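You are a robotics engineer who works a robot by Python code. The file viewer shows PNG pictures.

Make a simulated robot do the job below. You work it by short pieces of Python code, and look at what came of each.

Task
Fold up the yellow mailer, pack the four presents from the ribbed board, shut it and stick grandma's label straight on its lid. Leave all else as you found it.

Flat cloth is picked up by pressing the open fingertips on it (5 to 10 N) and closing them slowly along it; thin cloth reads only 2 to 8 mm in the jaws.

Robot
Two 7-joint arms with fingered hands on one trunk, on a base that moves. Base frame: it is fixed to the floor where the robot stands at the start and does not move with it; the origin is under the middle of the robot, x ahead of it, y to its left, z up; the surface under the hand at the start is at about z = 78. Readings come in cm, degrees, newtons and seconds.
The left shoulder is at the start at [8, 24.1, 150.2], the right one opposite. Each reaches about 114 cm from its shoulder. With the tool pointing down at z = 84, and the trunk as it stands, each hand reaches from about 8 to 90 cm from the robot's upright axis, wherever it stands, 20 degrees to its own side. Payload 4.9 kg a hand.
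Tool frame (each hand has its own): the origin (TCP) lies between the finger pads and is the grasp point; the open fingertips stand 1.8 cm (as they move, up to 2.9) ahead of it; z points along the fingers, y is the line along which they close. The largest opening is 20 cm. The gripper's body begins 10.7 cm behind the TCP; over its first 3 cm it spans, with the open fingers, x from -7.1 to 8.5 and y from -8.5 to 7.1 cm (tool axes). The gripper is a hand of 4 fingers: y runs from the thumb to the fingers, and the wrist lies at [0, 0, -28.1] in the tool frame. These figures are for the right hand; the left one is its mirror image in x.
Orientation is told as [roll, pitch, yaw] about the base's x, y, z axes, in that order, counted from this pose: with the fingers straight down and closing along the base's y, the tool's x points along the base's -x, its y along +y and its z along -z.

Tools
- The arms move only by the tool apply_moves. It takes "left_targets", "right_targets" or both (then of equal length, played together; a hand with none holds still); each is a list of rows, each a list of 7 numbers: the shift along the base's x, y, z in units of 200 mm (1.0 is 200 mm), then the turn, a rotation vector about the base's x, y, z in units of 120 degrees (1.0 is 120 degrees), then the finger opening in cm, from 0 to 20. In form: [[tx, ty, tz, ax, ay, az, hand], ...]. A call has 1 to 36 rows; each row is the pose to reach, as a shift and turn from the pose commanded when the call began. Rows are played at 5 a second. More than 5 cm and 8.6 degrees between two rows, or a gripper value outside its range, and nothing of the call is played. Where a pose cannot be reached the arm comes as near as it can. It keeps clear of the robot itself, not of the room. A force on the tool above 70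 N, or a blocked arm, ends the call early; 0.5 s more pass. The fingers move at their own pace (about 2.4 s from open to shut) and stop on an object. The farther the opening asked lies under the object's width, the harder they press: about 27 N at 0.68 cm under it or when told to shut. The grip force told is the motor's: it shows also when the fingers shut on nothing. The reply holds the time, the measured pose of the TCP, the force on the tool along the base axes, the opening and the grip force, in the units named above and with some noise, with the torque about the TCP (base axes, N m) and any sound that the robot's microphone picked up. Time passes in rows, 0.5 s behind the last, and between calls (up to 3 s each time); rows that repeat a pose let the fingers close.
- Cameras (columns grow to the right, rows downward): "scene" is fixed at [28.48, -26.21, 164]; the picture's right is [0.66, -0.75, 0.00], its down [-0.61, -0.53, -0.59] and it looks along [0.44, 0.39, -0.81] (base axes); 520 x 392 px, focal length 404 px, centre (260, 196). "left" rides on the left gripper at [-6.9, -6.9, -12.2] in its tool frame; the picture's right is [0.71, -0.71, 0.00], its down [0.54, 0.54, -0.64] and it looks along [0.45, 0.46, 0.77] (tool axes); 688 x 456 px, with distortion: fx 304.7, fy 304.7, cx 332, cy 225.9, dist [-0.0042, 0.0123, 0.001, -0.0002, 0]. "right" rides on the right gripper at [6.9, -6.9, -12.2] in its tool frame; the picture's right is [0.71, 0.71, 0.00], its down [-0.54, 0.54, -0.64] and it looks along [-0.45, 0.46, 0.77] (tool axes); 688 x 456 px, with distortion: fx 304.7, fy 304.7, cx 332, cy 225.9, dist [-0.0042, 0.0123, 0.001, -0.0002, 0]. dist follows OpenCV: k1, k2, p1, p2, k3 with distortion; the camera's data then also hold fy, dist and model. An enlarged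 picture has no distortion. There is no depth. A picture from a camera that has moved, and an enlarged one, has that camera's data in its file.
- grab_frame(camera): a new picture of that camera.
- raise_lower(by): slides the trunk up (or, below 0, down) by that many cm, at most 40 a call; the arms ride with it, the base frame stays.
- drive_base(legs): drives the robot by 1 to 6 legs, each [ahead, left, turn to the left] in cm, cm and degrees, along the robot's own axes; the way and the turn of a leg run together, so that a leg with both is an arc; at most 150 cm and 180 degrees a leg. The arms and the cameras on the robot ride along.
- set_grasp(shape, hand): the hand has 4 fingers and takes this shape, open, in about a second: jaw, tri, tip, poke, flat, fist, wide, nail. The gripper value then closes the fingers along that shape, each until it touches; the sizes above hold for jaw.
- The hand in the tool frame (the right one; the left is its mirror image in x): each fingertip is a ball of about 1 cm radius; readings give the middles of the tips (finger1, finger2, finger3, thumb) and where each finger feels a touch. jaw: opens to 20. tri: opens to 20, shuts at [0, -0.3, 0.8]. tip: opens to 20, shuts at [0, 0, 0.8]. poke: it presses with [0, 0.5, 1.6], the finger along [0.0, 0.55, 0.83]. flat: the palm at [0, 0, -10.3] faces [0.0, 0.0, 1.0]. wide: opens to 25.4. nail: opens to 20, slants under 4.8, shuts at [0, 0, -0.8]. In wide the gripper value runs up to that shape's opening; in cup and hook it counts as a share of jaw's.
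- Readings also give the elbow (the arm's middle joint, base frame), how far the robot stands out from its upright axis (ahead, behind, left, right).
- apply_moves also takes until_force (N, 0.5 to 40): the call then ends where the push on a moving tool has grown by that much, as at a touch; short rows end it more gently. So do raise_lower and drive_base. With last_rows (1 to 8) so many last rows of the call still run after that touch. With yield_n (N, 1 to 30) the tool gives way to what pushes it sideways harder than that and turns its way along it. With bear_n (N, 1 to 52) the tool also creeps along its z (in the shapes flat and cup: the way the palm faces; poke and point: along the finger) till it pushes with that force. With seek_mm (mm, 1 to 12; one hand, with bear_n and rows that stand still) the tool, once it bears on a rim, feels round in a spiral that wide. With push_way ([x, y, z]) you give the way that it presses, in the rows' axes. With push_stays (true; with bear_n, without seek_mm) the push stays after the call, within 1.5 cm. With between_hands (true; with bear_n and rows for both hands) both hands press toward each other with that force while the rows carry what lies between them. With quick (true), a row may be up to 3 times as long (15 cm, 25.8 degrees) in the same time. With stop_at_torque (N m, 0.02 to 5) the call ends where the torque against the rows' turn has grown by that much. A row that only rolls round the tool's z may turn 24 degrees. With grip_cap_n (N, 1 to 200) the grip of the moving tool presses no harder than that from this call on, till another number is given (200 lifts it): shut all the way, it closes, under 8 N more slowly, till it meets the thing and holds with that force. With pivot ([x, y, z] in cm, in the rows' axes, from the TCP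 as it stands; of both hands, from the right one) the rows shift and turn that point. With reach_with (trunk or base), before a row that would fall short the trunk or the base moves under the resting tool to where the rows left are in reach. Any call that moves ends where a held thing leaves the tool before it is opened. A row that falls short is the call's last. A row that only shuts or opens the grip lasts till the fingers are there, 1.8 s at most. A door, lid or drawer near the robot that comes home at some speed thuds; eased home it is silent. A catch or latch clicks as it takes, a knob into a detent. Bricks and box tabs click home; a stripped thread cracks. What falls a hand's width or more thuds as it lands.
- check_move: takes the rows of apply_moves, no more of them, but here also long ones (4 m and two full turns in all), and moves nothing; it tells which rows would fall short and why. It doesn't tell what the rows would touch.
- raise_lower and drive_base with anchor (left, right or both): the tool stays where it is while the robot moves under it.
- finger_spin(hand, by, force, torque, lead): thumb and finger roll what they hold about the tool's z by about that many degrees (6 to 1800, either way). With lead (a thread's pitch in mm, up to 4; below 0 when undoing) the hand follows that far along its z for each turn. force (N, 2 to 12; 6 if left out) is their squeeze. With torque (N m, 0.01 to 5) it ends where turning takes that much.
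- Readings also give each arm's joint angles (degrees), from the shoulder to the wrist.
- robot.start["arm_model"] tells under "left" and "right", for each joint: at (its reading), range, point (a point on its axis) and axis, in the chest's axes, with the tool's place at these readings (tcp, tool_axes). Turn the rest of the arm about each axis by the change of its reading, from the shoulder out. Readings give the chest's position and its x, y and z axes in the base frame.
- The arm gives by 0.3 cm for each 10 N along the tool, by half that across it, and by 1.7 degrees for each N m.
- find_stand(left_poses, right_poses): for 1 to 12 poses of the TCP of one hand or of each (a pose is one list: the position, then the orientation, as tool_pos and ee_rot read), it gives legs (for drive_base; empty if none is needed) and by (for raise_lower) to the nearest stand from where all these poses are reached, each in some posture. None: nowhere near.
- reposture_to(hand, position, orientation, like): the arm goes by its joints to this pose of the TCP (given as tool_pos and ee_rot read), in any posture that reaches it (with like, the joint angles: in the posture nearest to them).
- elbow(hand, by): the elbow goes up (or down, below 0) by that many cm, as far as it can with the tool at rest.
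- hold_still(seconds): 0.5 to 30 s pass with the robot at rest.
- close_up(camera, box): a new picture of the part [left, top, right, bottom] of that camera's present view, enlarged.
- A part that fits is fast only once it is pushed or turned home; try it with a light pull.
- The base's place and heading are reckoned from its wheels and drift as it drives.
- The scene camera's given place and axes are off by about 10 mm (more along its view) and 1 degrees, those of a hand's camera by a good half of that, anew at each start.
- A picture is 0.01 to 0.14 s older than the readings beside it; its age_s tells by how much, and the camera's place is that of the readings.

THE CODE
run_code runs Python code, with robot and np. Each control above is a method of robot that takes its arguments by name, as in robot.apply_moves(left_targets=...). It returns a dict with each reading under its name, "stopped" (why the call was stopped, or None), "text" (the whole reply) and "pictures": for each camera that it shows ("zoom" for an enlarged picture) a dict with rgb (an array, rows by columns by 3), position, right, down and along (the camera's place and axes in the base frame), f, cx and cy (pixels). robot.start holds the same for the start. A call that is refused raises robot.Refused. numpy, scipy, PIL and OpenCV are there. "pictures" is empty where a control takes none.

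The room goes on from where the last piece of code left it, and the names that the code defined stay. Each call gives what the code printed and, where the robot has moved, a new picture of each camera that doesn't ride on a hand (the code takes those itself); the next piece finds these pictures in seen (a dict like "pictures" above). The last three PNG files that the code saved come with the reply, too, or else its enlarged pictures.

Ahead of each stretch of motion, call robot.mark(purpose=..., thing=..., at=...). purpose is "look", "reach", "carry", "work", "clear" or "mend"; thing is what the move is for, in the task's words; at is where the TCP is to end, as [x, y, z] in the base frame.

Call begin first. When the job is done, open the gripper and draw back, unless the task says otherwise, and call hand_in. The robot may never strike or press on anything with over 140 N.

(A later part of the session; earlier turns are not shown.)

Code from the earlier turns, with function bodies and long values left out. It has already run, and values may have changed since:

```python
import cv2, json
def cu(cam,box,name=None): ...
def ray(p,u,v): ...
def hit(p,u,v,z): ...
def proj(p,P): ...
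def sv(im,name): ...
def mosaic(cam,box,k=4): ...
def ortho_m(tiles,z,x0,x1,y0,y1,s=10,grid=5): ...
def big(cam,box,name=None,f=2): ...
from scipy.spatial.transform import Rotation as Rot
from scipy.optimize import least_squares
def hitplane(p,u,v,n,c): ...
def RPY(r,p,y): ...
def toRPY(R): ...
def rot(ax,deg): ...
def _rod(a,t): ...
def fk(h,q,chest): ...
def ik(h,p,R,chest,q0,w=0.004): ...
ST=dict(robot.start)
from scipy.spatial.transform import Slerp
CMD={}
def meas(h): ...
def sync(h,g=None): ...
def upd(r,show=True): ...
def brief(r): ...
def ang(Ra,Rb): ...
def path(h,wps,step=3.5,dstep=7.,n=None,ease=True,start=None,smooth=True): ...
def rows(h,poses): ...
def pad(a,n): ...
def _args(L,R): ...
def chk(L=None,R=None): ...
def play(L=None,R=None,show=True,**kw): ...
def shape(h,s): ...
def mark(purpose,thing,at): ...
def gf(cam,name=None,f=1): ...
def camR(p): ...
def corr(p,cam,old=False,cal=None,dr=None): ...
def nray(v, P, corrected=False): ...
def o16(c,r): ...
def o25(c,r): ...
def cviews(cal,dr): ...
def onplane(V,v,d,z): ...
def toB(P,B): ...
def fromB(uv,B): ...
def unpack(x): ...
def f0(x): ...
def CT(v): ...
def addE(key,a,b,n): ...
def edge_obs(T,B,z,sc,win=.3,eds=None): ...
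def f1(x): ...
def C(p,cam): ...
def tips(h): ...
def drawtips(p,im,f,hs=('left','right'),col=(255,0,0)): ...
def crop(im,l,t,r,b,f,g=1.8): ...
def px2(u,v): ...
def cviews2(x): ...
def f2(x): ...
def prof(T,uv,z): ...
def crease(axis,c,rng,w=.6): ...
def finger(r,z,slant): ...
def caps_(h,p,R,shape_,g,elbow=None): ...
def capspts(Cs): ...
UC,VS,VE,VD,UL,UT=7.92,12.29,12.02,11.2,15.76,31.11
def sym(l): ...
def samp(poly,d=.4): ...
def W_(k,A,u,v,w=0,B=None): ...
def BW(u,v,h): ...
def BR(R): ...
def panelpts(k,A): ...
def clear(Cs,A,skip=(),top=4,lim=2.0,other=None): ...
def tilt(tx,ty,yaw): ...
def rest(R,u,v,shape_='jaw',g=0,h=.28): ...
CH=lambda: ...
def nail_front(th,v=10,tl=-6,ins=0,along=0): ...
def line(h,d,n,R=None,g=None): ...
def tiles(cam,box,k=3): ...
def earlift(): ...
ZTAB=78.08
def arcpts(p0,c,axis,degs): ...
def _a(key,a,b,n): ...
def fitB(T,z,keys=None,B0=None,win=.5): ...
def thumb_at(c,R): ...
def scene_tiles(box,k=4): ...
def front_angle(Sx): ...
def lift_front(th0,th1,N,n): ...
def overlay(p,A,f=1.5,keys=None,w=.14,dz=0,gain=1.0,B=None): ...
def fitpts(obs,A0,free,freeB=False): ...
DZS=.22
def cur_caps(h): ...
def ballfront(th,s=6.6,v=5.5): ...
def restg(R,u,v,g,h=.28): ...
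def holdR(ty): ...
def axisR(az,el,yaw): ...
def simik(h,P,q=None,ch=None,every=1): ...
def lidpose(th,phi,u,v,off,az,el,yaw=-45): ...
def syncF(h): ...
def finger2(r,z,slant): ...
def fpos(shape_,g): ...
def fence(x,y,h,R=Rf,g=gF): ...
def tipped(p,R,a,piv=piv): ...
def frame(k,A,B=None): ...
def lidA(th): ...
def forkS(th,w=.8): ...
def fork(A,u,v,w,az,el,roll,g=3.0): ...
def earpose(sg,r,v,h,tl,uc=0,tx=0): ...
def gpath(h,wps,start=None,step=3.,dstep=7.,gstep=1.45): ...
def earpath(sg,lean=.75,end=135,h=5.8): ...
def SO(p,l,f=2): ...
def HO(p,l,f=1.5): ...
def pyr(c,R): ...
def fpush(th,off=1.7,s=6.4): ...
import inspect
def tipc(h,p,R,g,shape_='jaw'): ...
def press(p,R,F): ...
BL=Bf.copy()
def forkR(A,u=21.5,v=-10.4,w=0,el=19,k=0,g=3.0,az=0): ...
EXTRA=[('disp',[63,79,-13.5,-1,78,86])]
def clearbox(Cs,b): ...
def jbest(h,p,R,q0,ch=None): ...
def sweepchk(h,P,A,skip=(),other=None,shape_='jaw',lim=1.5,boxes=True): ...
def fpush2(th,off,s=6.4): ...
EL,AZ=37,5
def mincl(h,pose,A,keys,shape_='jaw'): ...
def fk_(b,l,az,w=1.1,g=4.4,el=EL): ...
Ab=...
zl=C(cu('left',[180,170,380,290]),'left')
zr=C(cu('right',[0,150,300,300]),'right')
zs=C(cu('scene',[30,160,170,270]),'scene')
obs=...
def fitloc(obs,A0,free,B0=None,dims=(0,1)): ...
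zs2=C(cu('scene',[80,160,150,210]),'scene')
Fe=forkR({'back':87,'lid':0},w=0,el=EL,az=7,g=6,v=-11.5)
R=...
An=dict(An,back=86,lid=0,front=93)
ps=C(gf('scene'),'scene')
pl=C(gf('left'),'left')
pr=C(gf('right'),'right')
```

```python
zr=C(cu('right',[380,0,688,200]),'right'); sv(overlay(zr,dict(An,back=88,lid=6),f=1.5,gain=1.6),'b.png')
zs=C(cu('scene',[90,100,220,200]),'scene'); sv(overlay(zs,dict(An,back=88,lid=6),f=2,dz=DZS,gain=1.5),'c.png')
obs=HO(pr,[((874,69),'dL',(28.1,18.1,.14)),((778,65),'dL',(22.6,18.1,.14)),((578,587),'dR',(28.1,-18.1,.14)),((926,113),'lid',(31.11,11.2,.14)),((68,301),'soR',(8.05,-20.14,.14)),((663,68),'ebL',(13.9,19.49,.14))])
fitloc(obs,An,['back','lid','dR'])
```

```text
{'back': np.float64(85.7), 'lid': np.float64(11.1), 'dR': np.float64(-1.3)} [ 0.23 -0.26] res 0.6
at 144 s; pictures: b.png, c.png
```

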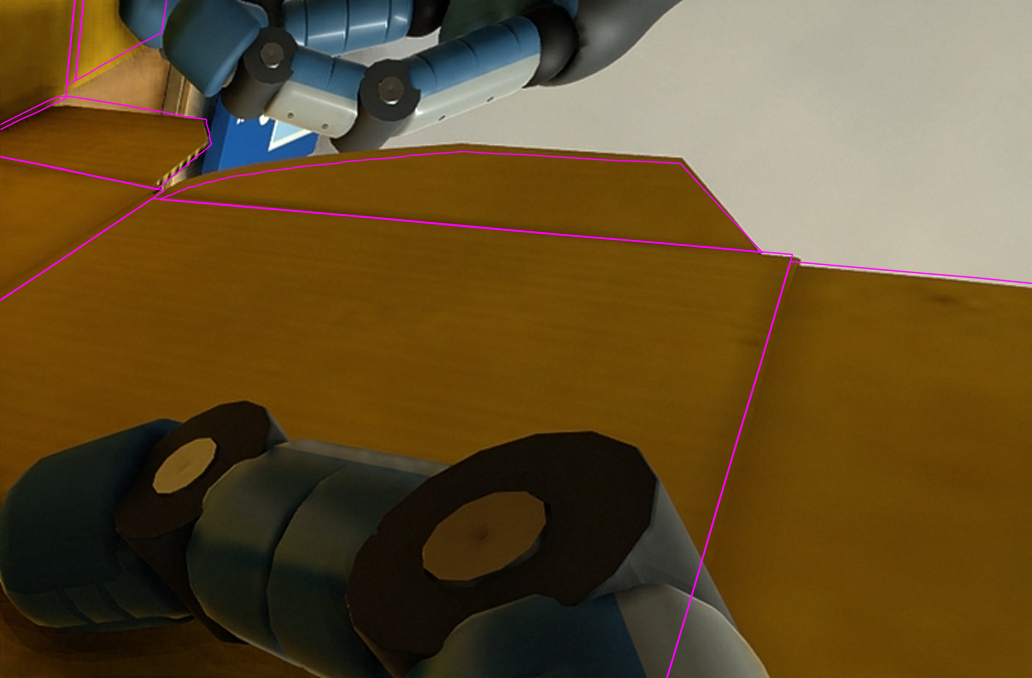

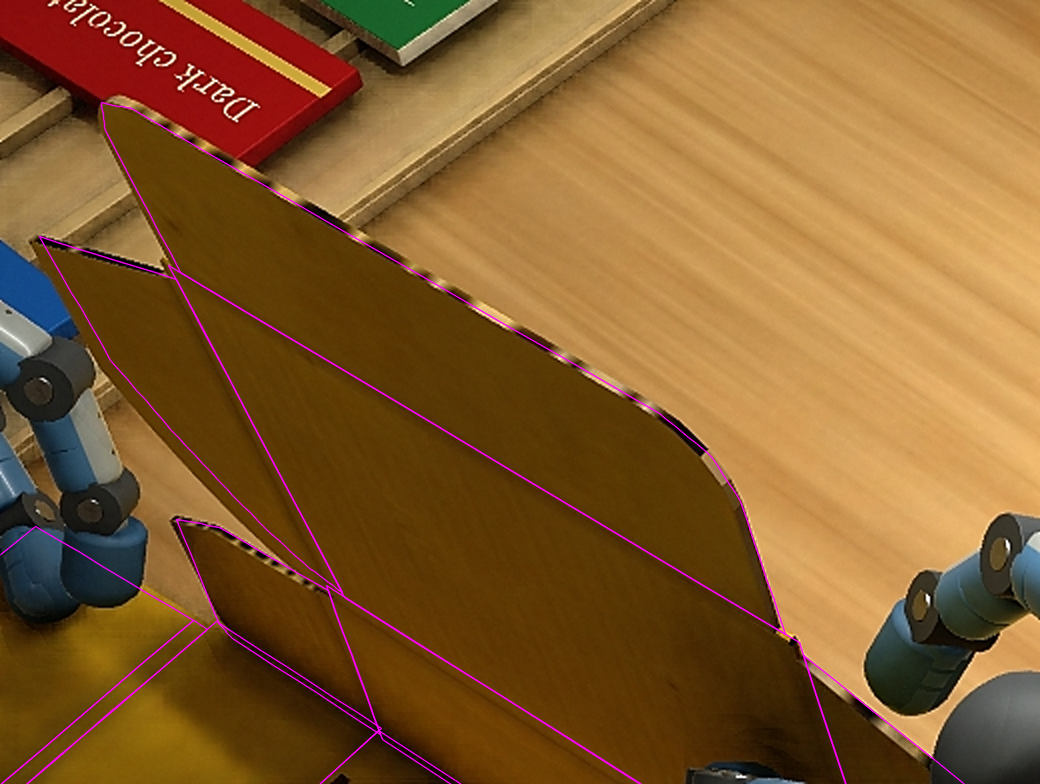

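```python
An=dict(An,back=88,lid=6)
BL=BL+[.15,0,0]
def nip(l,dl,g,u=20,v=-9.8,el=31,az=3,b=88.5,w=0):
    Rr=forkR({'back':b,'lid':l+dl},el=el,az=az)[1]; return W_('lid',{'back':b,'lid':l},u,v,w)-Rr@np.array([0,0,.83]),Rr,g
S=[(6,0,1.4),(2,-8,1.4),(-6,-12,1.4),(-17,-13,1.4)]
for l,dl,g in S:
    s=nip(l,dl,g); print(l,s[0].round(1),np.round(toRPY(s[1])),clear(caps_('right',s[0],s[1],'jaw',g),dict(An,lid=l),top=7,lim=2),clearbox(caps_('right',s[0],s[1],'jaw',g),EXTRA[0][1]))
R=gpath('right',[nip(6,0,1.4)],gstep=1.2); R+=[R[-1]]*2
R+=path('right',[nip(l,dl,g) for l,dl,g in S[1:]],start=R[-1],dstep=6.5)
print(len(R)); o=simik('right',R,every=3); chk(None,R)
```

```text
6 [55.9 16.  90.7] [ 52.  33. -21.] [(-0.1, 'd1', 'lid'), (-0.1, 'd2', 'lid'), (0.1, 'd0', 'lid'), (0.1, 'd2', 'dR'), (0.1, 'd3', 'lid'), (0.3, 'd3', 'dR'), (0.4, 'palm', 'dR')] (7.9, 'k2')
2 [56.2 16.1 90.7] [ 47.  41. -29.] [(-0.2, 'd2', 'lid'), (-0.1, 'd2', 'dR'), (-0.0, 'd0', 'lid'), (0.0, 'd1', 'lid'), (0.3, 'd3', 'lid'), (0.5, 'd3', 'dR'), (0.5, 'm2', 'dR')] (7.4, 'k2')
-6 [56.8 16.1 90.7] [ 39.  48. -40.] [(-0.3, 'd2', 'lid'), (-0.2, 'd2', 'dR'), (-0.1, 'd0', 'lid'), (0.1, 'd1', 'lid'), (0.1, 'm2', 'dR'), (0.3, 'd3', 'lid'), (0.6, 'd3', 'dR')] (7.0, 'k2')
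-17 [57.6 16.2 90.5] [ 28.  54. -54.] [(-0.3, 'd2', 'dR'), (-0.3, 'd2', 'lid'), (-0.2, 'd0', 'lid'), (-0.2, 'm2', 'dR'), (0.1, 'd1', 'lid'), (0.3, 'd3', 'lid'), (0.5, 'd1', 'dR')] (6.5, 'k2')
12
   0 [56.5 14.9 91.9] [-22  -2  37  87  54 -99 -60] 0.0 [ 17.   3. 115.]
   3 [55.9 16.  90.7] [ -21    0   38   81   56 -101  -68] 0.0 [ 18.   3. 116.]
   6 [56.  16.1 90.7] [ -21    0   38   81   56 -101  -63] 0.0 [ 19.   3. 116.]
   9 [56.9 16.1 90.7] [ -21    1   38   80   55 -102  -46] 0.0 [ 20.   4. 116.]
   11 [57.6 16.2 90.5] [ -21    2   39   79   54 -102  -37] 0.0 [ 20.   4. 116.]
check: every row is in reach
right fingertips at the last pose, as now bent (base frame): [[56.1, 18.7, 93.4], [61.2, 17.7, 91.3], [58.8, 15.0, 87.0], [53.7, 16.0, 89.1]]
at 144 s; pictures: scene
```

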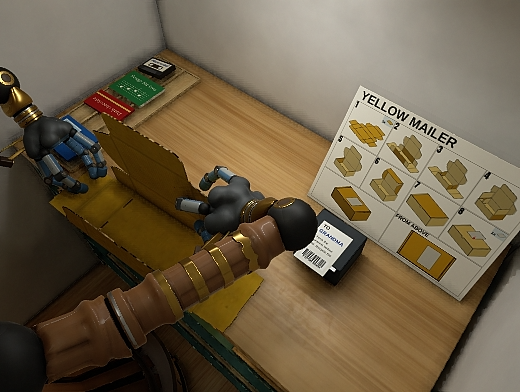

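```python
S=[(6,0,1.4,3),(2,-8,1.4,1),(-6,-12,1.4,-2),(-16,-13,1.4,-5)]
def nip2(l,dl,g,az,**k): return nip(l,dl,g,az=az,el=27,u=20,v=-9.7,**k)
for l,dl,g,az in S:
    s=nip2(l,dl,g,az); print(l,s[0].round(1),clear(caps_('right',s[0],s[1],'jaw',g),dict(An,lid=l),top=7,lim=2),clearbox(caps_('right',s[0],s[1],'jaw',g),EXTRA[0][1]))
R=gpath('right',[nip2(*S[0])],gstep=1.2); R+=[R[-1]]*2
R+=path('right',[nip2(*s) for s in S[1:]],start=R[-1],dstep=6.5)
print(len(R)); o=simik('right',R,every=4); c=chk(None,R)
if 'every row is in reach' in c['text'] and abs(o[-1][0][5])<114:
    mark('work','lid of the yellow mailer',R[-1][0])
    r=play(None,R)
    A_=dict(An,lid=-16)
    ps=C(gf('scene'),'scene'); sv(overlay(ps,A_,f=2,dz=DZS),'a.png')
    pr=C(gf('right'),'right'); sv(overlay(pr,A_,f=1.5),'c.png')
```

```text
6 [55.9 16.1 90.7] [(-0.1, 'd1', 'lid'), (-0.1, 'd2', 'lid'), (0.1, 'd0', 'lid'), (0.1, 'd3', 'lid'), (0.2, 'd2', 'dR'), (0.4, 'd3', 'dR'), (0.8, 'd1', 'dR')] (7.0, 'k2')
2 [56.2 16.1 90.7] [(-0.2, 'd2', 'lid'), (-0.0, 'd0', 'lid'), (0.0, 'd1', 'lid'), (-0.0, 'd2', 'dR'), (0.3, 'd3', 'lid'), (0.6, 'd3', 'dR'), (0.6, 'm2', 'dR')] (6.4, 'k2')
-6 [56.8 16.2 90.7] [(-0.3, 'd2', 'lid'), (-0.1, 'd0', 'lid'), (-0.1, 'd2', 'dR'), (0.1, 'd1', 'lid'), (0.3, 'd3', 'lid'), (0.4, 'm2', 'dR'), (0.7, 'd3', 'dR')] (5.8, 'k2')
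-16 [57.6 16.3 90.5] [(-0.3, 'd2', 'lid'), (-0.2, 'd2', 'dR'), (-0.1, 'd0', 'lid'), (0.1, 'd1', 'lid'), (0.2, 'm2', 'dR'), (0.3, 'd3', 'lid'), (0.7, 'd3', 'dR')] (5.3, 'k2')
12
   0 [56.5 14.9 91.9] [ -22   -2   37   87   55 -100  -60] 0.0 [ 17.   3. 115.]
   4 [55.9 16.1 90.7] [ -20    1   39   78   58 -103  -70] 0.0 [ 19.   4. 116.]
   8 [56.5 16.2 90.7] [ -19    4   39   75   54 -106  -56] 0.0 [ 22.   4. 116.]
   11 [57.6 16.3 90.5] [ -17    9   40   69   48 -110  -43] 0.0 [ 25.   5. 117.]
check: every row is in reach
right fingertips at the last pose, as now bent (base frame): [[56.0, 18.5, 93.6], [61.1, 18.1, 91.2], [58.7, 15.4, 86.8], [53.7, 15.8, 89.3]]
t 146.8 stopped: stopped in row 12 (right hand): the held thing left the tool; the commanded pose is now the measured one | left_touch: [-, -, [4.49, -0.62, 2.11], [0.59, -4.59, 1.99]] / right_touch: [[1.4, 0.53, 0.77], -, [-1.44, -0.44, 0.87], -] / right joints allow a turn about the tool's z of: [220.0, -120.0] / stopped in row 12 (right hand): the held thing left the tool; the commanded pose is now the measured one
   L [47.31, 49.31, 82.29] [31.5, -27.4, -137.1] F [1.7, -2.4, 14.6] op 6.19 gf 0.1 q [2, -13, 17, 91, 43, -90, -63] el [8, 54, 116]
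   R [57.26, 16.02, 90.86] [34.8, 56.6, -41.4] F [0.9, -0.7, 0.3] op 1.4 gf 0.2 q [-18, 6, 40, 73, 52, -110, -46] el [24, 5, 116]
at 147 s; pictures: scene, a.png, c.png
```

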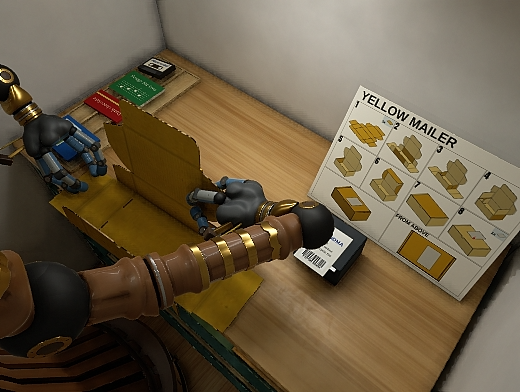

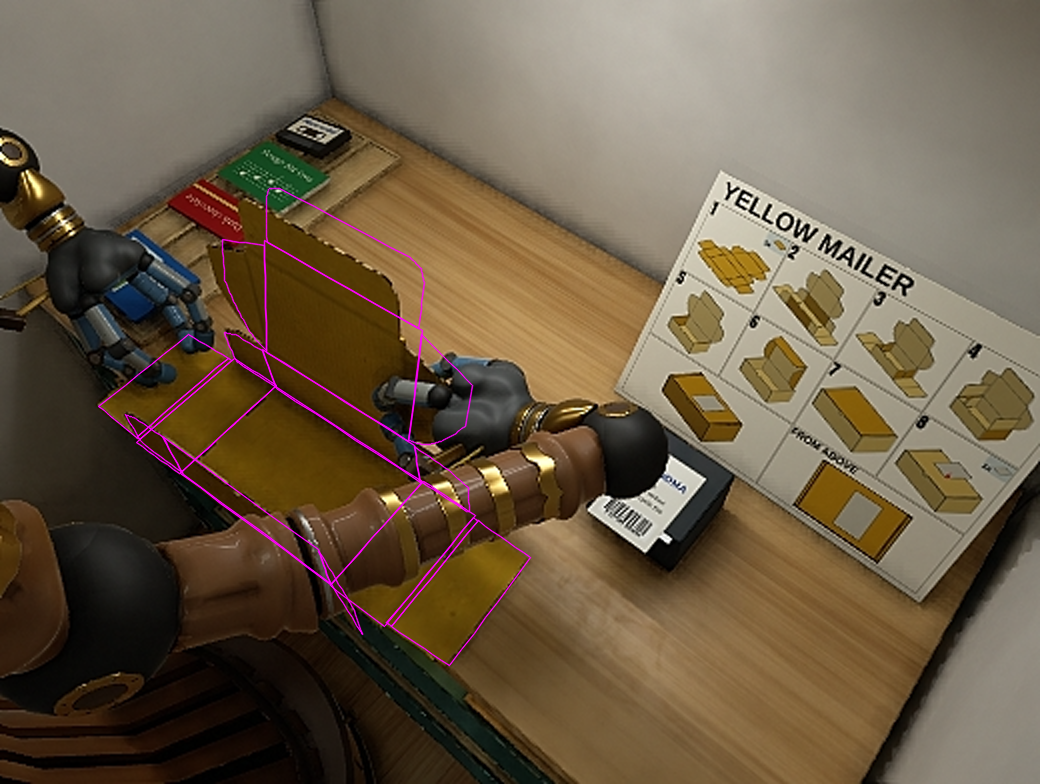

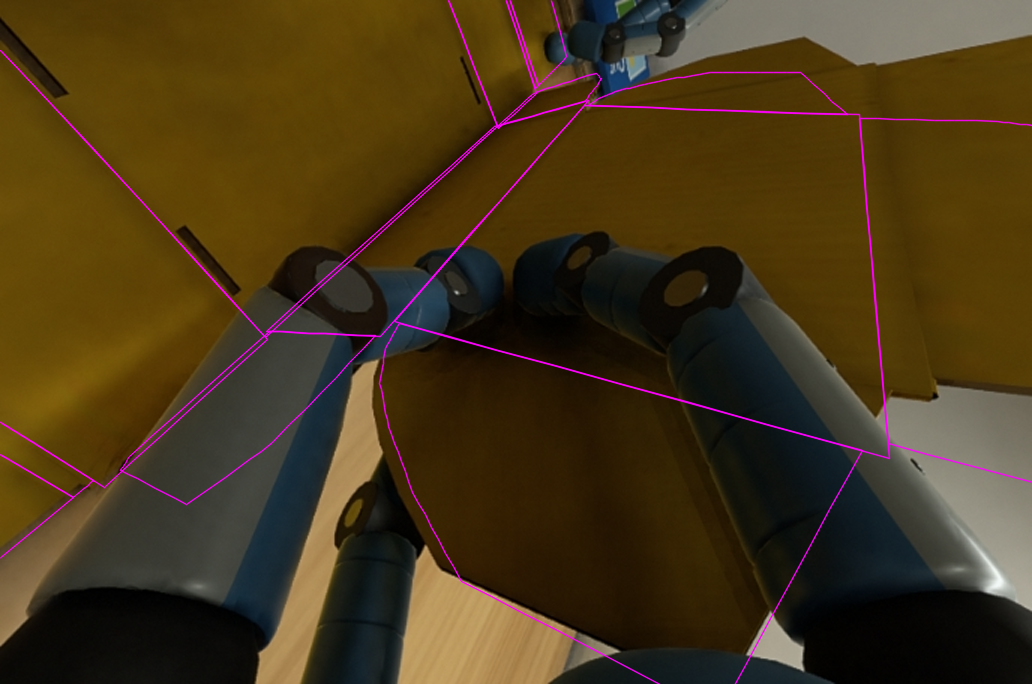

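```python
sync('left'); print(CMD['left'][2],CMD['right'][2])
zs=C(cu('scene',[90,85,250,205]),'scene'); sv(overlay(zs,dict(An,back=88,lid=-3),f=2,dz=DZS,gain=1.5),'a.png')
sv(overlay(pr,dict(An,back=88,lid=-3),f=1.5,gain=1.8),'c.png')
pl=C(gf('left'),'left'); sv(overlay(pl,dict(An,back=88,lid=-3),f=1.5,gain=1.5),'b.png')
```

```text
6.0 1.4
at 147 s; pictures: a.png, c.png, b.png
```

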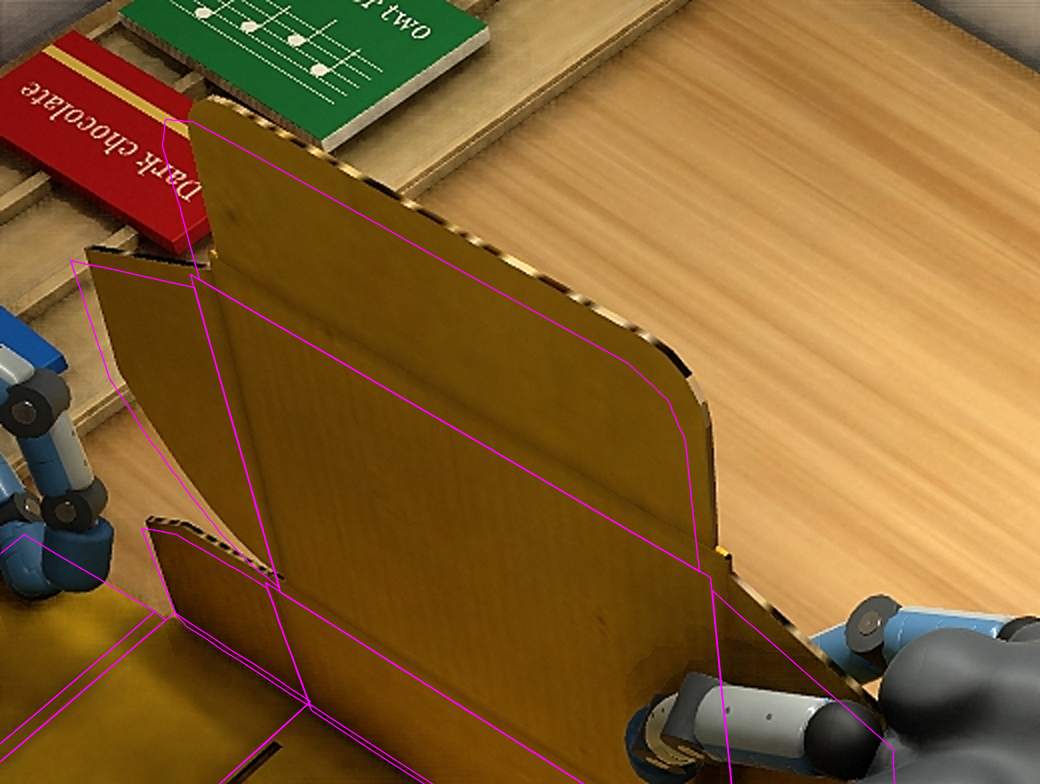

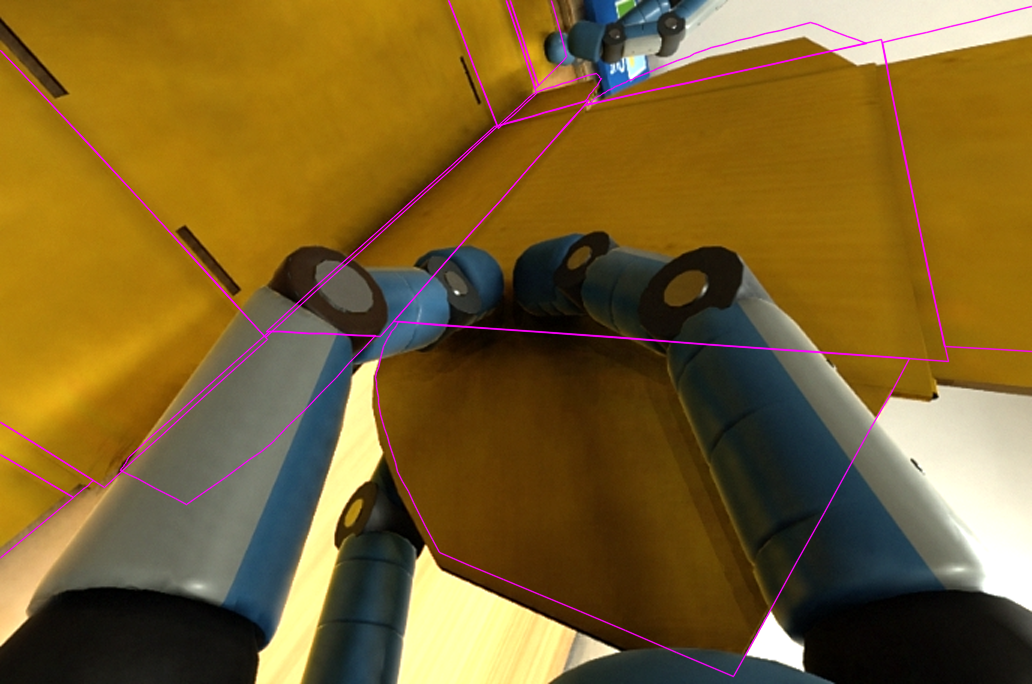

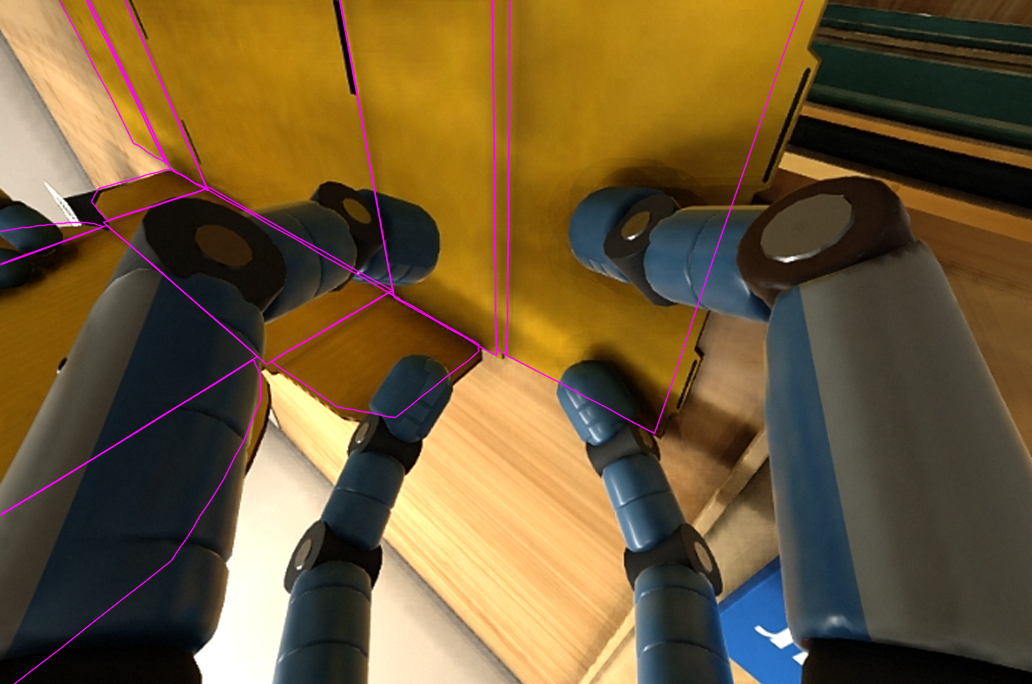

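```python
def Rw(az,el,yaw):
    ax=np.array([-np.sin(np.radians(az)),np.cos(np.radians(az)),0]); return BR(rot(ax,90-el+1e-9)@RPY(0,0,yaw))
def earp(k,al,a,h,off,R,A):
    su=1 if k[1]=='b' else -1; sv_=1 if k[2]=='L' else -1
    return pyr(W_(k,dict(A,**{k:al}),su*(UC+h),sv_*(12.02+a),-off),R)
def earfit(h_,k,al,a,h,R,A,target=-.03):
    off=1.7
    for _ in range(4):
        s=earp(k,al,a,h,off,R,A); off+=target-mincl(h_,s,dict(A,**{k:al}),[k]) if off>0 else 0
    return earp(k,al,a,h,off,R,A),off
An=dict(An,back=87,lid=-3,front=93)
for al,a,az in ((0,6.2,-86),(20,5.8,-88),(45,5.4,-90),(70,5,-92),(90,4.8,-95),(110,5.2,-100),(125,5.7,-104),(138,6.1,-108)):
    Rr=Rw(az,42,-45); s,off=earfit('right','ebR',al,a,3.4,Rr,An); Cs=caps_('right',s[0],s[1],'jaw',0)
    print(al,round(off,2),s[0].round(1),clear(Cs,dict(An,ebR=al),top=6,lim=2),clearbox(Cs,EXTRA[0][1]),ik('right',s[0],s[1],CH(),np.array(ST['right_joint angles']))[0].round())
print()
for al,a,az in ((-19,6.2,-115),(0,5.8,-110),(20,5.6,-105),(45,5.4,-100),(70,5,-98),(90,4.8,-98),(110,5.2,-98),(125,5.7,-98),(138,6.1,-98)):
    Rr=Rw(az,42,-45); s,off=earfit('right','efR',al,a,3.4,Rr,An); Cs=caps_('right',s[0],s[1],'jaw',0)
    print(al,round(off,2),s[0].round(1),clear(Cs,dict(An,ebR=93,efR=al),top=6,lim=2),ik('right',s[0],s[1],CH(),np.array(ST['right_joint angles']))[0].round())
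```

```text
0 3.01 [60.1  8.  82.1] [(-0.0, 'm0', 'ebR'), (0.1, 'd0', 'ebR'), (0.7, 'd3', 'ebR'), (1.1, 'm3', 'ebR'), (1.8, 'd2', 'table')] (-1.3, 'p2') [  -5.   14.   34.   60.   30. -101.  -79.]
20 2.7 [57.6  7.6 82.2] [(-0.0, 'm0', 'ebR'), (0.1, 'd0', 'ebR'), (1.0, 'd3', 'ebR'), (1.6, 'm3', 'ebR'), (1.7, 'd3', 'soR'), (1.9, 'd2', 'soR')] (-1.0, 'p2') [  -8.   10.   37.   66.   33. -102.  -79.]
45 2.04 [54.6  8.5 82.3] [(-0.0, 'd0', 'ebR'), (-0.0, 'm0', 'ebR'), (0.7, 'd3', 'ebR'), (1.0, 'd1', 'ebR'), (1.7, 'd2', 'ebR'), (1.8, 'd2', 'soR')] (2.2, 'k2') [ -15.    3.   39.   72.   39. -101.  -76.]
70 1.86 [52.7 10.1 82.4] [(-0.0, 'd0', 'ebR'), (0.5, 'd1', 'ebR'), (0.6, 'm0', 'ebR'), (0.8, 'p1', 'dR'), (0.9, 'd3', 'ebR'), (1.0, 'm1', 'dR')] (4.2, 'k2') [-19.  -2.  39.  77.  44. -97. -73.]
90 1.65 [51.8 11.8 82.5] [(-0.0, 'd0', 'ebR'), (0.0, 'd1', 'ebR'), (0.8, 'p1', 'dR'), (0.9, 'd3', 'ebR'), (1.0, 'd2', 'ebR'), (1.0, 'm1', 'dR')] (5.7, 'k2') [-21.  -6.  36.  81.  49. -92. -71.]
110 1.77 [50.9 13.5 82.5] [(-0.0, 'd1', 'ebR'), (0.4, 'd0', 'ebR'), (0.8, 'd2', 'ebR'), (0.9, 'm1', 'ebR'), (1.2, 'd3', 'ebR'), (1.9, 'd3', 'floor')] (7.6, 'k2') [-20. -11.  31.  85.  53. -86. -70.]
125 1.84 [50.4 15.1 82.5] [(-0.0, 'd1', 'ebR'), (0.7, 'd0', 'ebR'), (0.7, 'd2', 'ebR'), (0.7, 'm1', 'ebR'), (1.4, 'd3', 'ebR'), (1.9, 'd3', 'floor')] (9.2, 'k2') [-20. -14.  27.  87.  55. -80. -70.]
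138 1.85 [50.5 16.7 82.5] [(-0.0, 'd1', 'ebR'), (0.5, 'd2', 'ebR'), (0.5, 'm1', 'ebR'), (0.9, 'd0', 'ebR'), (1.4, 'd3', 'ebR'), (1.8, 'd3', 'floor')] (10.4, 'k2') [-19. -16.  24.  89.  56. -75. -70.]

-19 2.59 [36.4  7.  82.5] [(-0.0, 'd2', 'efR'), (0.4, 'm2', 'efR'), (0.7, 'm1', 'efR'), (0.8, 'd1', 'efR'), (1.8, 'd3', 'efR')] [ -4. -31.  24.  97.  62. -77. -87.]
0 2.1 [38.9  6.4 82.3] [(-0.0, 'd2', 'efR'), (0.2, 'm1', 'efR'), (0.3, 'd1', 'efR'), (0.6, 'm2', 'efR'), (1.5, 'd3', 'efR'), (1.7, 'd0', 'efR')] [ -8. -26.  27.  94.  60. -82. -83.]
20 1.86 [41.2  6.5 82.2] [(-0.0, 'd1', 'efR'), (0.1, 'd2', 'efR'), (0.1, 'm1', 'efR'), (1.2, 'd0', 'efR'), (1.2, 'm2', 'efR'), (1.4, 'd3', 'efR')] [-12. -22.  30.  91.  58. -86. -80.]
45 1.91 [43.5  7.5 82.1] [(-0.0, 'd1', 'efR'), (0.5, 'm1', 'efR'), (0.6, 'd2', 'efR'), (0.9, 'd0', 'efR'), (1.5, 'd3', 'efR'), (1.5, 'd3', 'soR')] [-16. -17.  33.  88.  56. -89. -77.]
70 1.8 [45.   9.4 82. ] [(-0.0, 'd1', 'efR'), (0.4, 'd0', 'efR'), (0.8, 'd2', 'efR'), (0.9, 'm1', 'efR'), (1.2, 'd3', 'efR'), (1.4, 'd3', 'soR')] [-17. -16.  32.  87.  55. -89. -74.]
90 1.64 [45.5 11.2 82. ] [(-0.0, 'd0', 'efR'), (0.0, 'd1', 'efR'), (0.9, 'd3', 'efR'), (1.0, 'd2', 'efR'), (1.0, 'm0', 'efR'), (1.2, 'm1', 'efR')] [-18. -16.  30.  87.  55. -87. -72.]
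110 1.89 [46.1 12.9 81.9] [(-0.0, 'd0', 'efR'), (0.5, 'd1', 'efR'), (0.5, 'm0', 'efR'), (0.7, 'm1', 'ebR'), (0.8, 'd1', 'ebR'), (0.9, 'd3', 'efR')] [-19. -15.  28.  87.  55. -86. -71.]
125 2.2 [46.3 14.4 81.9] [(-0.2, 'm1', 'ebR'), (0.0, 'd1', 'ebR'), (-0.0, 'm0', 'efR'), (0.2, 'd0', 'efR'), (0.3, 'd2', 'ebR'), (0.6, 'p0', 'front')] [-19. -16.  27.  88.  55. -84. -69.]
138 2.95 [46.6 15.5 81.9] [(-0.4, 'd2', 'ebR'), (-0.1, 'm2', 'ebR'), (-0.0, 'm0', 'efR'), (0.1, 'm1', 'ebR'), (0.4, 'd1', 'ebR'), (0.5, 'd0', 'efR')] [-20. -15.  26.  88.  55. -83. -68.]
at 147 s; pictures: none, as the robot has not moved
```

```python
im=ortho_m(CT('S0'),85.7+DZS,55,85,-20,5,s=24,grid=2); sv(im,'a.png')
def score(h_,k,al,a,h,Rr,A,boxes):
    s,off=earfit(h_,k,al,a,h,Rr,A); Cs=caps_(h_,s[0],s[1],'jaw',0)
    c=clear(Cs,dict(A,**{k:al}),skip=(k,),top=1,lim=9); b=min(clearbox(Cs,b_) for b_ in boxes)
    return min(c[0][0] if c else 9,b[0]-.8),off,c[0] if c else None,b,s
BOXES=[[62.7,76,-11,-2.2,85,86],[66,79,-13.5,-1.2,78,86]]
```

```text
at 147 s; pictures: a.png
```

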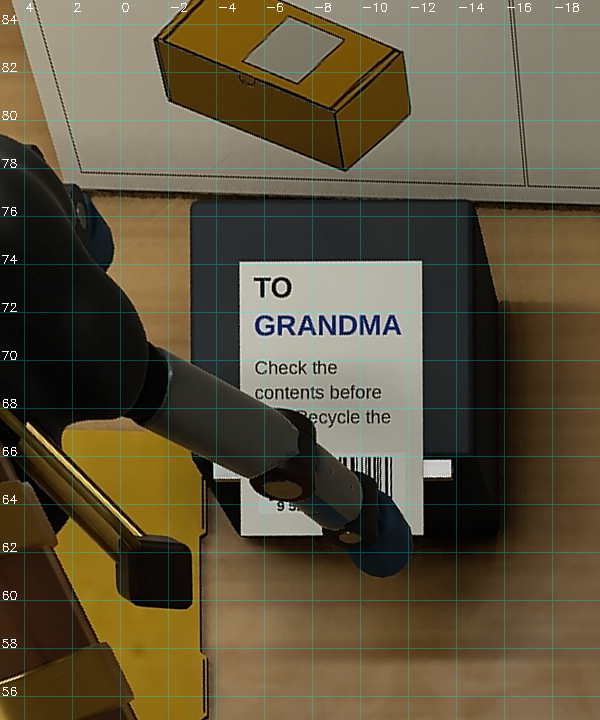

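```python
zl=C(cu('left',[0,100,100,166]),'left'); sv(cv2.resize(zl['rgb'],None,fx=1.5,fy=1.5),'a.png')
zs=C(cu('scene',[285,200,375,290]),'scene'); sv(cv2.resize(zs['rgb'],None,fx=2,fy=2),'b.png')
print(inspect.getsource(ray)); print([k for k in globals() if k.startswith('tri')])
```

```text
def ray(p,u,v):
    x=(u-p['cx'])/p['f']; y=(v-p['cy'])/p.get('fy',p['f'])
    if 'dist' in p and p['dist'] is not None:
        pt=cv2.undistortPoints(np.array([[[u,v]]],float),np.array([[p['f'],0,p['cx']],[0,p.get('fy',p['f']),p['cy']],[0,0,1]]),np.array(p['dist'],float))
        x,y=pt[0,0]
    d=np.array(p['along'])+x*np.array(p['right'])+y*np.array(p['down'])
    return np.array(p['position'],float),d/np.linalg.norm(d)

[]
at 147 s; pictures: a.png, b.png
```

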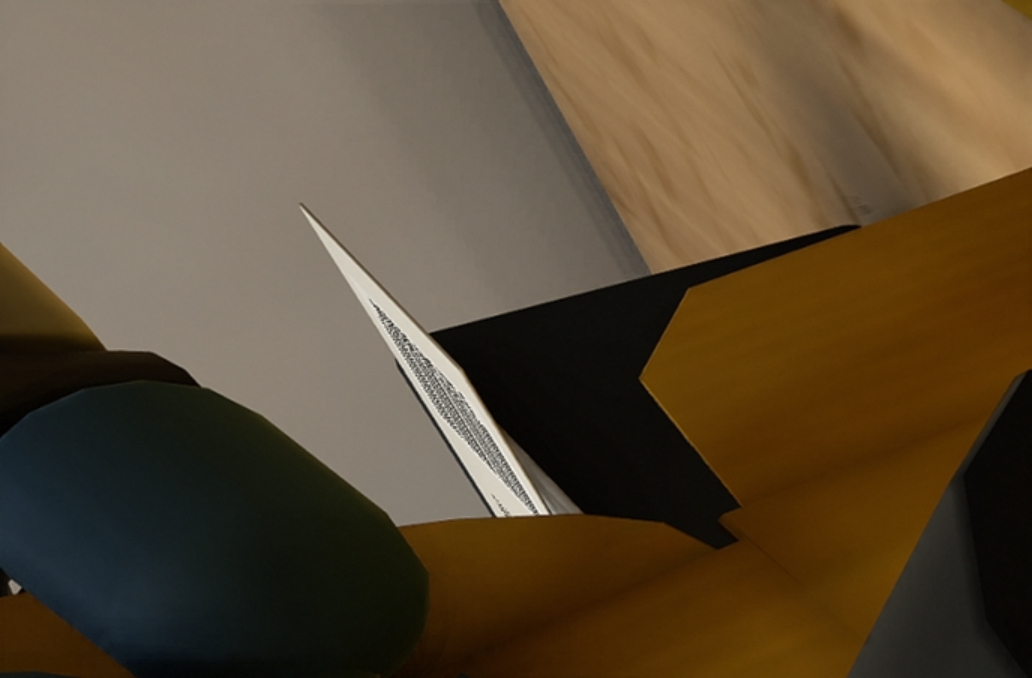

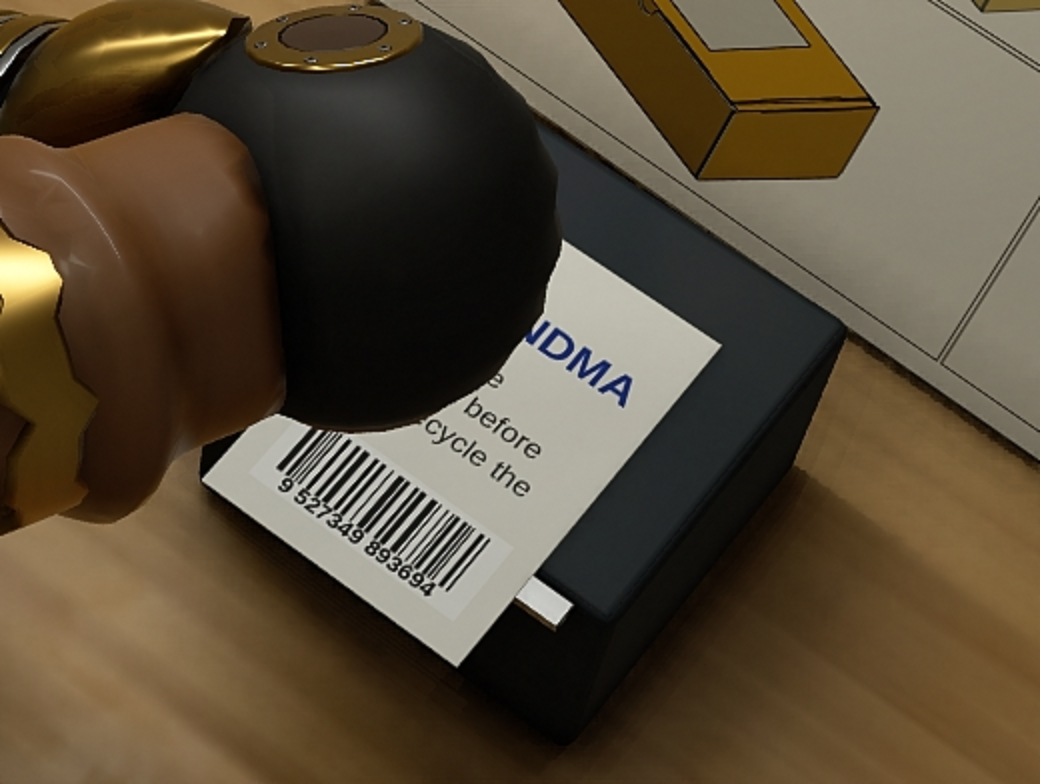

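```python
def tri(obs):
    A_=np.zeros((3,3)); b=np.zeros(3); Rs=[]
    for p,px,dz in obs:
        o,d=ray(p,*px); o=o-[0,0,dz]; M=np.eye(3)-np.outer(d,d); A_+=M; b+=M@o; Rs.append((o,d))
    X=np.linalg.solve(A_,b); return X,[round(float(np.linalg.norm(np.cross(d,X-o))),2) for o,d in Rs]
print(tri([(zl,(301/1.5,204/1.5),0),(zs,(457/2,667/2),DZS)]))
print(tri([(zl,(462/1.5,372/1.5),0),(zs,(201/2,482/2),DZS)]))
for px in ((457,667),(201,482),(721,345),(605,615),(843,322)): print(hit(zs,px[0]/2,px[1]/2,85.7+DZS).round(2))
print(hit(zs,565/2,745/2,ZTAB+DZS).round(2))
```

```text
(array([ 62.78784045, -12.64994188,  85.55855454]), [0.0, 0.0])
(array([62.74641241, -5.04374911, 85.55069931]), [0.05, 0.05])
[ 62.72 -12.68  85.92]
[62.63 -5.11 85.92]
[ 74.12 -12.6   85.92]
[ 66.11 -14.56  85.92]
[ 76.67 -14.55  85.92]
[ 66.24 -14.68  78.3 ]
at 147 s; pictures: none, as the robot has not moved
```

```python
LAB=dict(x0=62.76,x1=74.2,y0=-12.65,y1=-5.05,z=85.55)
BOXES=[[62.7,74.3,-12.7,-5.0,85.4,85.6],[65,77,-14.7,-2.8,78,85.5]]
EXTRA=[('disp',[62.7,77,-14.7,-2.8,78,85.6])]
for k,A_,rng in (('ebR',An,((0,5.5,4.6),(20,5.4,4.4),(45,5.2,4),(70,5,3.6),(90,4.8,3.4),(115,5.3,3.4),(138,6.1,3.4))),('efR',dict(An,ebR=95),((90,4.8,3.4),(115,5.2,3.4),(138,5.8,3.4)))):
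  for al,a,h in rng:
    res=[]
    for az in range(-140,-69,10):
        for el in (40,48,56,64):
            sc,off,c,b,s=score('right',k,al,a,h,Rw(az,el,-45),A_,BOXES); res.append((round(sc,1),az,el,round(off,1)))
    res=[r_ for r_ in res if r_[3]<(3.2 if al<50 else 2.15)]
    print(k,al,sorted(res,reverse=True)[:9])
```

```text
ebR 0 [(1.3, -90, 48, np.float64(2.9)), (1.0, -80, 48, np.float64(2.4)), (0.5, -70, 48, np.float64(2.2)), (0.5, -90, 56, np.float64(3.0)), (0.2, -80, 56, np.float64(2.6)), (0.0, -90, 40, np.float64(2.8)), (-0.1, -90, 64, np.float64(3.1)), (-0.2, -80, 40, np.float64(2.4)), (-0.3, -70, 40, np.float64(2.2))]
ebR 20 [(2.5, -90, 56, np.float64(2.8)), (2.4, -100, 48, np.float64(3.1)), (2.1, -80, 56, np.float64(2.5)), (1.9, -90, 64, np.float64(3.1)), (1.9, -90, 48, np.float64(2.6)), (1.5, -80, 64, np.float64(2.9)), (1.5, -80, 48, np.float64(2.3)), (1.4, -70, 56, np.float64(2.3)), (1.3, -70, 48, np.float64(2.0))]
ebR 45 [(1.9, -110, 40, np.float64(2.8)), (1.8, -70, 48, np.float64(2.0)), (1.7, -90, 40, np.float64(2.0)), (1.7, -100, 40, np.float64(2.3)), (1.3, -80, 48, np.float64(2.0)), (1.2, -70, 56, np.float64(2.1)), (1.0, -90, 48, np.float64(2.2)), (1.0, -110, 48, np.float64(3.0)), (0.9, -80, 40, np.float64(1.9))]
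ebR 70 [(1.9, -110, 40, np.float64(2.0)), (1.9, -120, 40, np.float64(2.0)), (1.5, -110, 48, np.float64(2.0)), (1.4, -100, 40, np.float64(1.9)), (0.8, -90, 40, np.float64(1.8)), (0.7, -70, 40, np.float64(1.8)), (0.7, -100, 48, np.float64(1.9)), (0.6, -80, 40, np.float64(1.8)), (0.2, -100, 56, np.float64(2.1))]
ebR 90 [(1.9, -110, 48, np.float64(1.8)), (1.9, -120, 64, np.float64(2.0)), (1.9, -120, 56, np.float64(1.8)), (1.9, -130, 56, np.float64(1.9)), (1.9, -140, 56, np.float64(2.1)), (1.8, -110, 40, np.float64(1.7)), (1.8, -120, 48, np.float64(1.8)), (1.8, -130, 48, np.float64(1.8)), (1.8, -140, 48, np.float64(1.9))]
ebR 115 [(2.0, -110, 56, np.float64(1.9)), (2.0, -120, 56, np.float64(1.9)), (1.9, -100, 48, np.float64(1.9)), (1.9, -100, 40, np.float64(1.8)), (1.9, -110, 48, np.float64(1.8)), (1.9, -120, 48, np.float64(1.8)), (1.9, -130, 56, np.float64(1.9)), (1.9, -140, 56, np.float64(1.9)), (1.8, -100, 56, np.float64(1.9))]
ebR 138 [(2.0, -110, 56, np.float64(2.0)), (2.0, -120, 56, np.float64(2.0)), (1.9, -100, 48, np.float64(2.0)), (1.9, -100, 40, np.float64(1.9)), (1.9, -110, 48, np.float64(1.9)), (1.9, -130, 56, np.float64(2.0)), (1.9, -140, 56, np.float64(2.0)), (1.8, -110, 40, np.float64(1.8)), (1.8, -120, 48, np.float64(1.9))]
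efR 90 [(1.5, -90, 48, np.float64(1.7)), (1.4, -70, 48, np.float64(1.8)), (1.4, -80, 56, np.float64(1.8)), (1.4, -80, 48, np.float64(1.7)), (1.4, -90, 56, np.float64(1.7)), (1.4, -90, 40, np.float64(1.6)), (1.4, -100, 48, np.float64(1.7)), (1.3, -70, 40, np.float64(1.7)), (1.3, -80, 40, np.float64(1.7))]
efR 115 [(0.5, -100, 48, np.float64(2.1)), (0.5, -100, 40, np.float64(1.9)), (0.3, -90, 40, np.float64(1.9)), (0.0, -90, 48, np.float64(1.9)), (-0.2, -80, 40, np.float64(1.8)), (-0.4, -80, 48, np.float64(1.9)), (-0.6, -70, 40, np.float64(1.8)), (-0.6, -80, 56, np.float64(2.0)), (-0.9, -70, 48, np.float64(1.9))]
efR 138 [(-0.0, -80, 40, np.float64(1.9)), (-0.2, -70, 48, np.float64(2.0)), (-0.2, -70, 40, np.float64(1.9))]
at 147 s; pictures: none, as the robot has not moved
```

```python
for k,A_,rng in (('efR',dict(An,ebR=95),((115,5.0,3.6),(138,5.2,3.6))),):
  for al,a,h in rng:
    res=[]
    for yaw in (-45,-65,-85):
      for az in range(-150,-89,15):
        for el in (44,52,60,68):
            sc,off,c,b,s=score('right',k,al,a,h,Rw(az,el,yaw),A_,BOXES); res.append((round(float(sc),1),yaw,az,el,round(float(off),1),c[1:]))
    print(k,al); [print('   ',r_) for r_ in sorted(res,reverse=True)[:10]]
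```

```text
efR 115
    (1.5, -85, -150, 60, 4.5, ('d0', 'ebR'))
    (1.4, -85, -150, 68, 4.5, ('d0', 'ebR'))
    (1.3, -85, -150, 52, 4.6, ('p0', 'front'))
    (1.2, -65, -150, 68, 5.1, ('p0', 'front'))
    (1.2, -85, -135, 68, 3.8, ('d1', 'ebR'))
    (1.1, -65, -135, 68, 4.4, ('m1', 'ebR'))
    (1.1, -85, -135, 60, 3.7, ('d1', 'ebR'))
    (1.1, -85, -135, 52, 3.5, ('d1', 'ebR'))
    (1.1, -85, -135, 44, 3.4, ('d1', 'ebR'))
    (0.9, -65, -120, 60, 3.5, ('d1', 'ebR'))
efR 138
    (0.3, -45, -90, 60, 3.2, ('d2', 'ebR'))
    (0.3, -45, -90, 52, 2.8, ('m1', 'ebR'))
    (0.3, -45, -90, 44, 2.4, ('m1', 'ebR'))
    (0.1, -45, -90, 68, 3.6, ('d2', 'ebR'))
    (0.1, -45, -105, 44, 3.5, ('m1', 'ebR'))
    (-0.0, -85, -120, 44, 3.5, ('m3', 'front'))
    (-0.1, -45, -105, 68, 4.1, ('d2', 'ebR'))
    (-0.1, -45, -105, 60, 3.9, ('m1', 'ebR'))
    (-0.1, -45, -105, 52, 3.7, ('m1', 'ebR'))
    (-0.1, -65, -105, 44, 2.8, ('m1', 'ebR'))
at 147 s; pictures: none, as the robot has not moved
```

```python
for k,A_,rng in (('efR',dict(An,ebR=95),((90,4.6,5),(115,4.8,5.3),(138,5.2,5.3))),):
  for al,a,h in rng:
    res=[]
    for yaw in (-45,-25):
      for az in range(-100,-49,10):
        for el in (44,52,60):
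            sc,off,c,b,s=score('right',k,al,a,h,Rw(az,el,yaw),A_,BOXES); res.append((round(float(sc),1),yaw,az,el,round(float(off),1),c[1:]))
    print(k,al); [print('   ',r_) for r_ in sorted(res,reverse=True)[:8]]
```

```text
efR 90
    (2.5, -25, -80, 44, 1.8, ('d1', 'ebR'))
    (2.4, -25, -80, 52, 1.9, ('d1', 'ebR'))
    (2.4, -25, -90, 44, 1.8, ('d0', 'front'))
    (2.2, -25, -70, 44, 1.9, ('d1', 'ebR'))
    (2.2, -45, -90, 44, 1.6, ('m0', 'front'))
    (2.1, -25, -70, 52, 1.9, ('d1', 'ebR'))
    (2.1, -25, -90, 52, 1.9, ('m0', 'front'))
    (2.1, -45, -80, 44, 1.7, ('d1', 'ebR'))
efR 115
    (1.2, -45, -100, 44, 2.0, ('d1', 'ebR'))
    (1.1, -25, -90, 52, 1.8, ('d2', 'ebR'))
    (1.1, -25, -90, 44, 1.8, ('d2', 'ebR'))
    (1.1, -45, -100, 52, 2.0, ('d1', 'ebR'))
    (1.0, -25, -80, 60, 1.8, ('d2', 'ebR'))
    (1.0, -25, -80, 52, 1.8, ('d2', 'ebR'))
    (1.0, -25, -80, 44, 1.7, ('d2', 'ebR'))
    (1.0, -25, -90, 60, 1.9, ('m0', 'front'))
efR 138
    (0.8, -45, -90, 44, 2.1, ('d2', 'ebR'))
    (0.8, -45, -100, 44, 2.4, ('d2', 'ebR'))
    (0.7, -45, -90, 52, 2.3, ('d2', 'ebR'))
    (0.7, -45, -100, 52, 2.6, ('d2', 'ebR'))
    (0.6, -45, -80, 44, 2.0, ('d2', 'ebR'))
    (0.6, -45, -90, 60, 2.5, ('d2', 'ebR'))
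    (0.6, -45, -100, 60, 2.7, ('d2', 'ebR'))
    (0.5, -45, -80, 52, 2.1, ('m2', 'ebR'))
at 147 s; pictures: none, as the robot has not moved
```

```python
def sweepchk(h,P,A,skip=(),other=None,shape_='jaw',lim=1.5,boxes=True):
    for i,(p,Rr,g) in enumerate(P):
        Cs=caps_(h,p,Rr,shape_,g); Ai=A[min(i,len(A)-1)] if isinstance(A,list) else A
        oth=None if other is None else caps_('left' if h=='right' else 'right',*other[min(i,len(other)-1)][:2],'jaw',other[min(i,len(other)-1)][2])
        c=clear(Cs,Ai,skip=skip,top=3,lim=lim,other=oth); b=min(clearbox(Cs,b_) for b_ in BOXES)
        print('  ',i,np.round(p,1),np.round(toRPY(Rr)),round(float(g),1),c,b if b[0]<4 else '')
R=path('right',[nip2(-14,-15,1.4,-4,b=89.3)],dstep=6,ease=False); R+=[R[-1]]
R+=path('right',[nip2(-6,0,4.6,2,b=88)],start=R[-1],n=4,ease=False); R+=[R[-1]]
n1=len(R)
Fw=forkR({'back':87.5,'lid':-4},u=20,v=-20.6,el=34,az=2,g=4.6)
E0,off=earfit('right','ebR',0,5.5,4.6,Rw(-88,49,-45),An,target=.7)
Em=(BW(11.8,-21,9),Slerp([0,1],Rot.from_matrix([Fw[1],E0[1]]))(.6).as_matrix(),1.5)
R+=gpath('right',[Fw,Em,(E0[0]+[0,-.6,1.5],E0[1],0),E0],start=R[-1],step=2.4,gstep=1.3)
p0,R0,g0=CMD['left']; L=[(p0+[0,-.04*k,-.25*k],R0,g0) for k in (1,2,3,4)]
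sweepchk('right',R[n1-1:],dict(An,lid=-4)); o=simik('right',R,every=4); c=chk(L,R)
```

```text
0 [56.9 16.2 90.7] [ 51.  44. -26.] 4.6 [(1.0, 'd2', 'lid'), (1.0, 'palm', 'dR'), (1.1, 'd1', 'lid')] 
   1 [56.9 12.4 90.7] [ 49.  43. -27.] 4.6 [(0.7, 'd2', 'dR'), (0.8, 'd1', 'dR'), (1.2, 'd1', 'lid')] 
   2 [57.1  9.2 90.7] [ 48.  42. -28.] 4.6 [(0.6, 'd1', 'dR'), (1.2, 'm1', 'dR')] 
   3 [57.4  6.9 90.7] [ 46.  41. -28.] 4.6 [(0.6, 'd1', 'dR')] (3.7, 'p2')
   4 [57.7  5.6 90.7] [ 45.  40. -29.] 4.6 [(1.2, 'd1', 'dR')] (3.1, 'p2')
   5 [58.3  5.4 90.5] [ 42.  38. -30.] 4.0 [(1.3, 'd0', 'dR')] (3.0, 'p2')
   6 [60.   5.6 88.9] [ 39.  35. -31.] 2.7 [] (2.1, 'p2')
   7 [60.9  6.  87. ] [ 36.  33. -31.] 1.5 [] (1.8, 'p2')
   8 [60.7  7.8 85.4] [ 32.  30. -31.] 0.4 [(0.8, 'p0', 'dR'), (1.0, 'm0', 'dR'), (1.2, 'd3', 'ebR')] (2.8, 'p2')
   9 [60.7  8.9 83.3] [ 31.  29. -31.] 0.0 [(0.7, 'm0', 'ebR'), (0.8, 'd0', 'ebR'), (0.9, 'm3', 'ebR')] (2.5, 'p2')
   0 [57.3 16.2 90.6] [ -18    8   39   71   50 -109  -43] 0.0 [ 24.   5. 116.]
   4 [57.  16.2 90.6] [ -19    4   39   75   54 -105  -55] 0.0 [ 22.   4. 116.]
   8 [57.1  9.2 90.7] [ -12    7   41   75   47 -111  -66] 0.0 [ 23.   4. 116.]
   12 [60.   5.6 88.9] [  -8   11   40   73   35 -110  -72] 0.0 [ 27.   4. 117.]
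   15 [60.7  8.9 83.3] [-13  10  36  70  30 -99 -73] 0.0 [ 26.   5. 117.]
check: every row is in reach
left fingertips at the last pose, as now bent (base frame): [[44.7, 46.4, 82.0], [50.2, 46.9, 82.1], [50.2, 51.4, 77.9], [43.9, 50.7, 78.1]]
right fingertips at the last pose, as now bent (base frame): [[59.1, 10.2, 83.4], [61.5, 10.5, 83.3], [62.0, 8.9, 81.8], [59.4, 8.5, 81.9]]
at 147 s; pictures: scene
```

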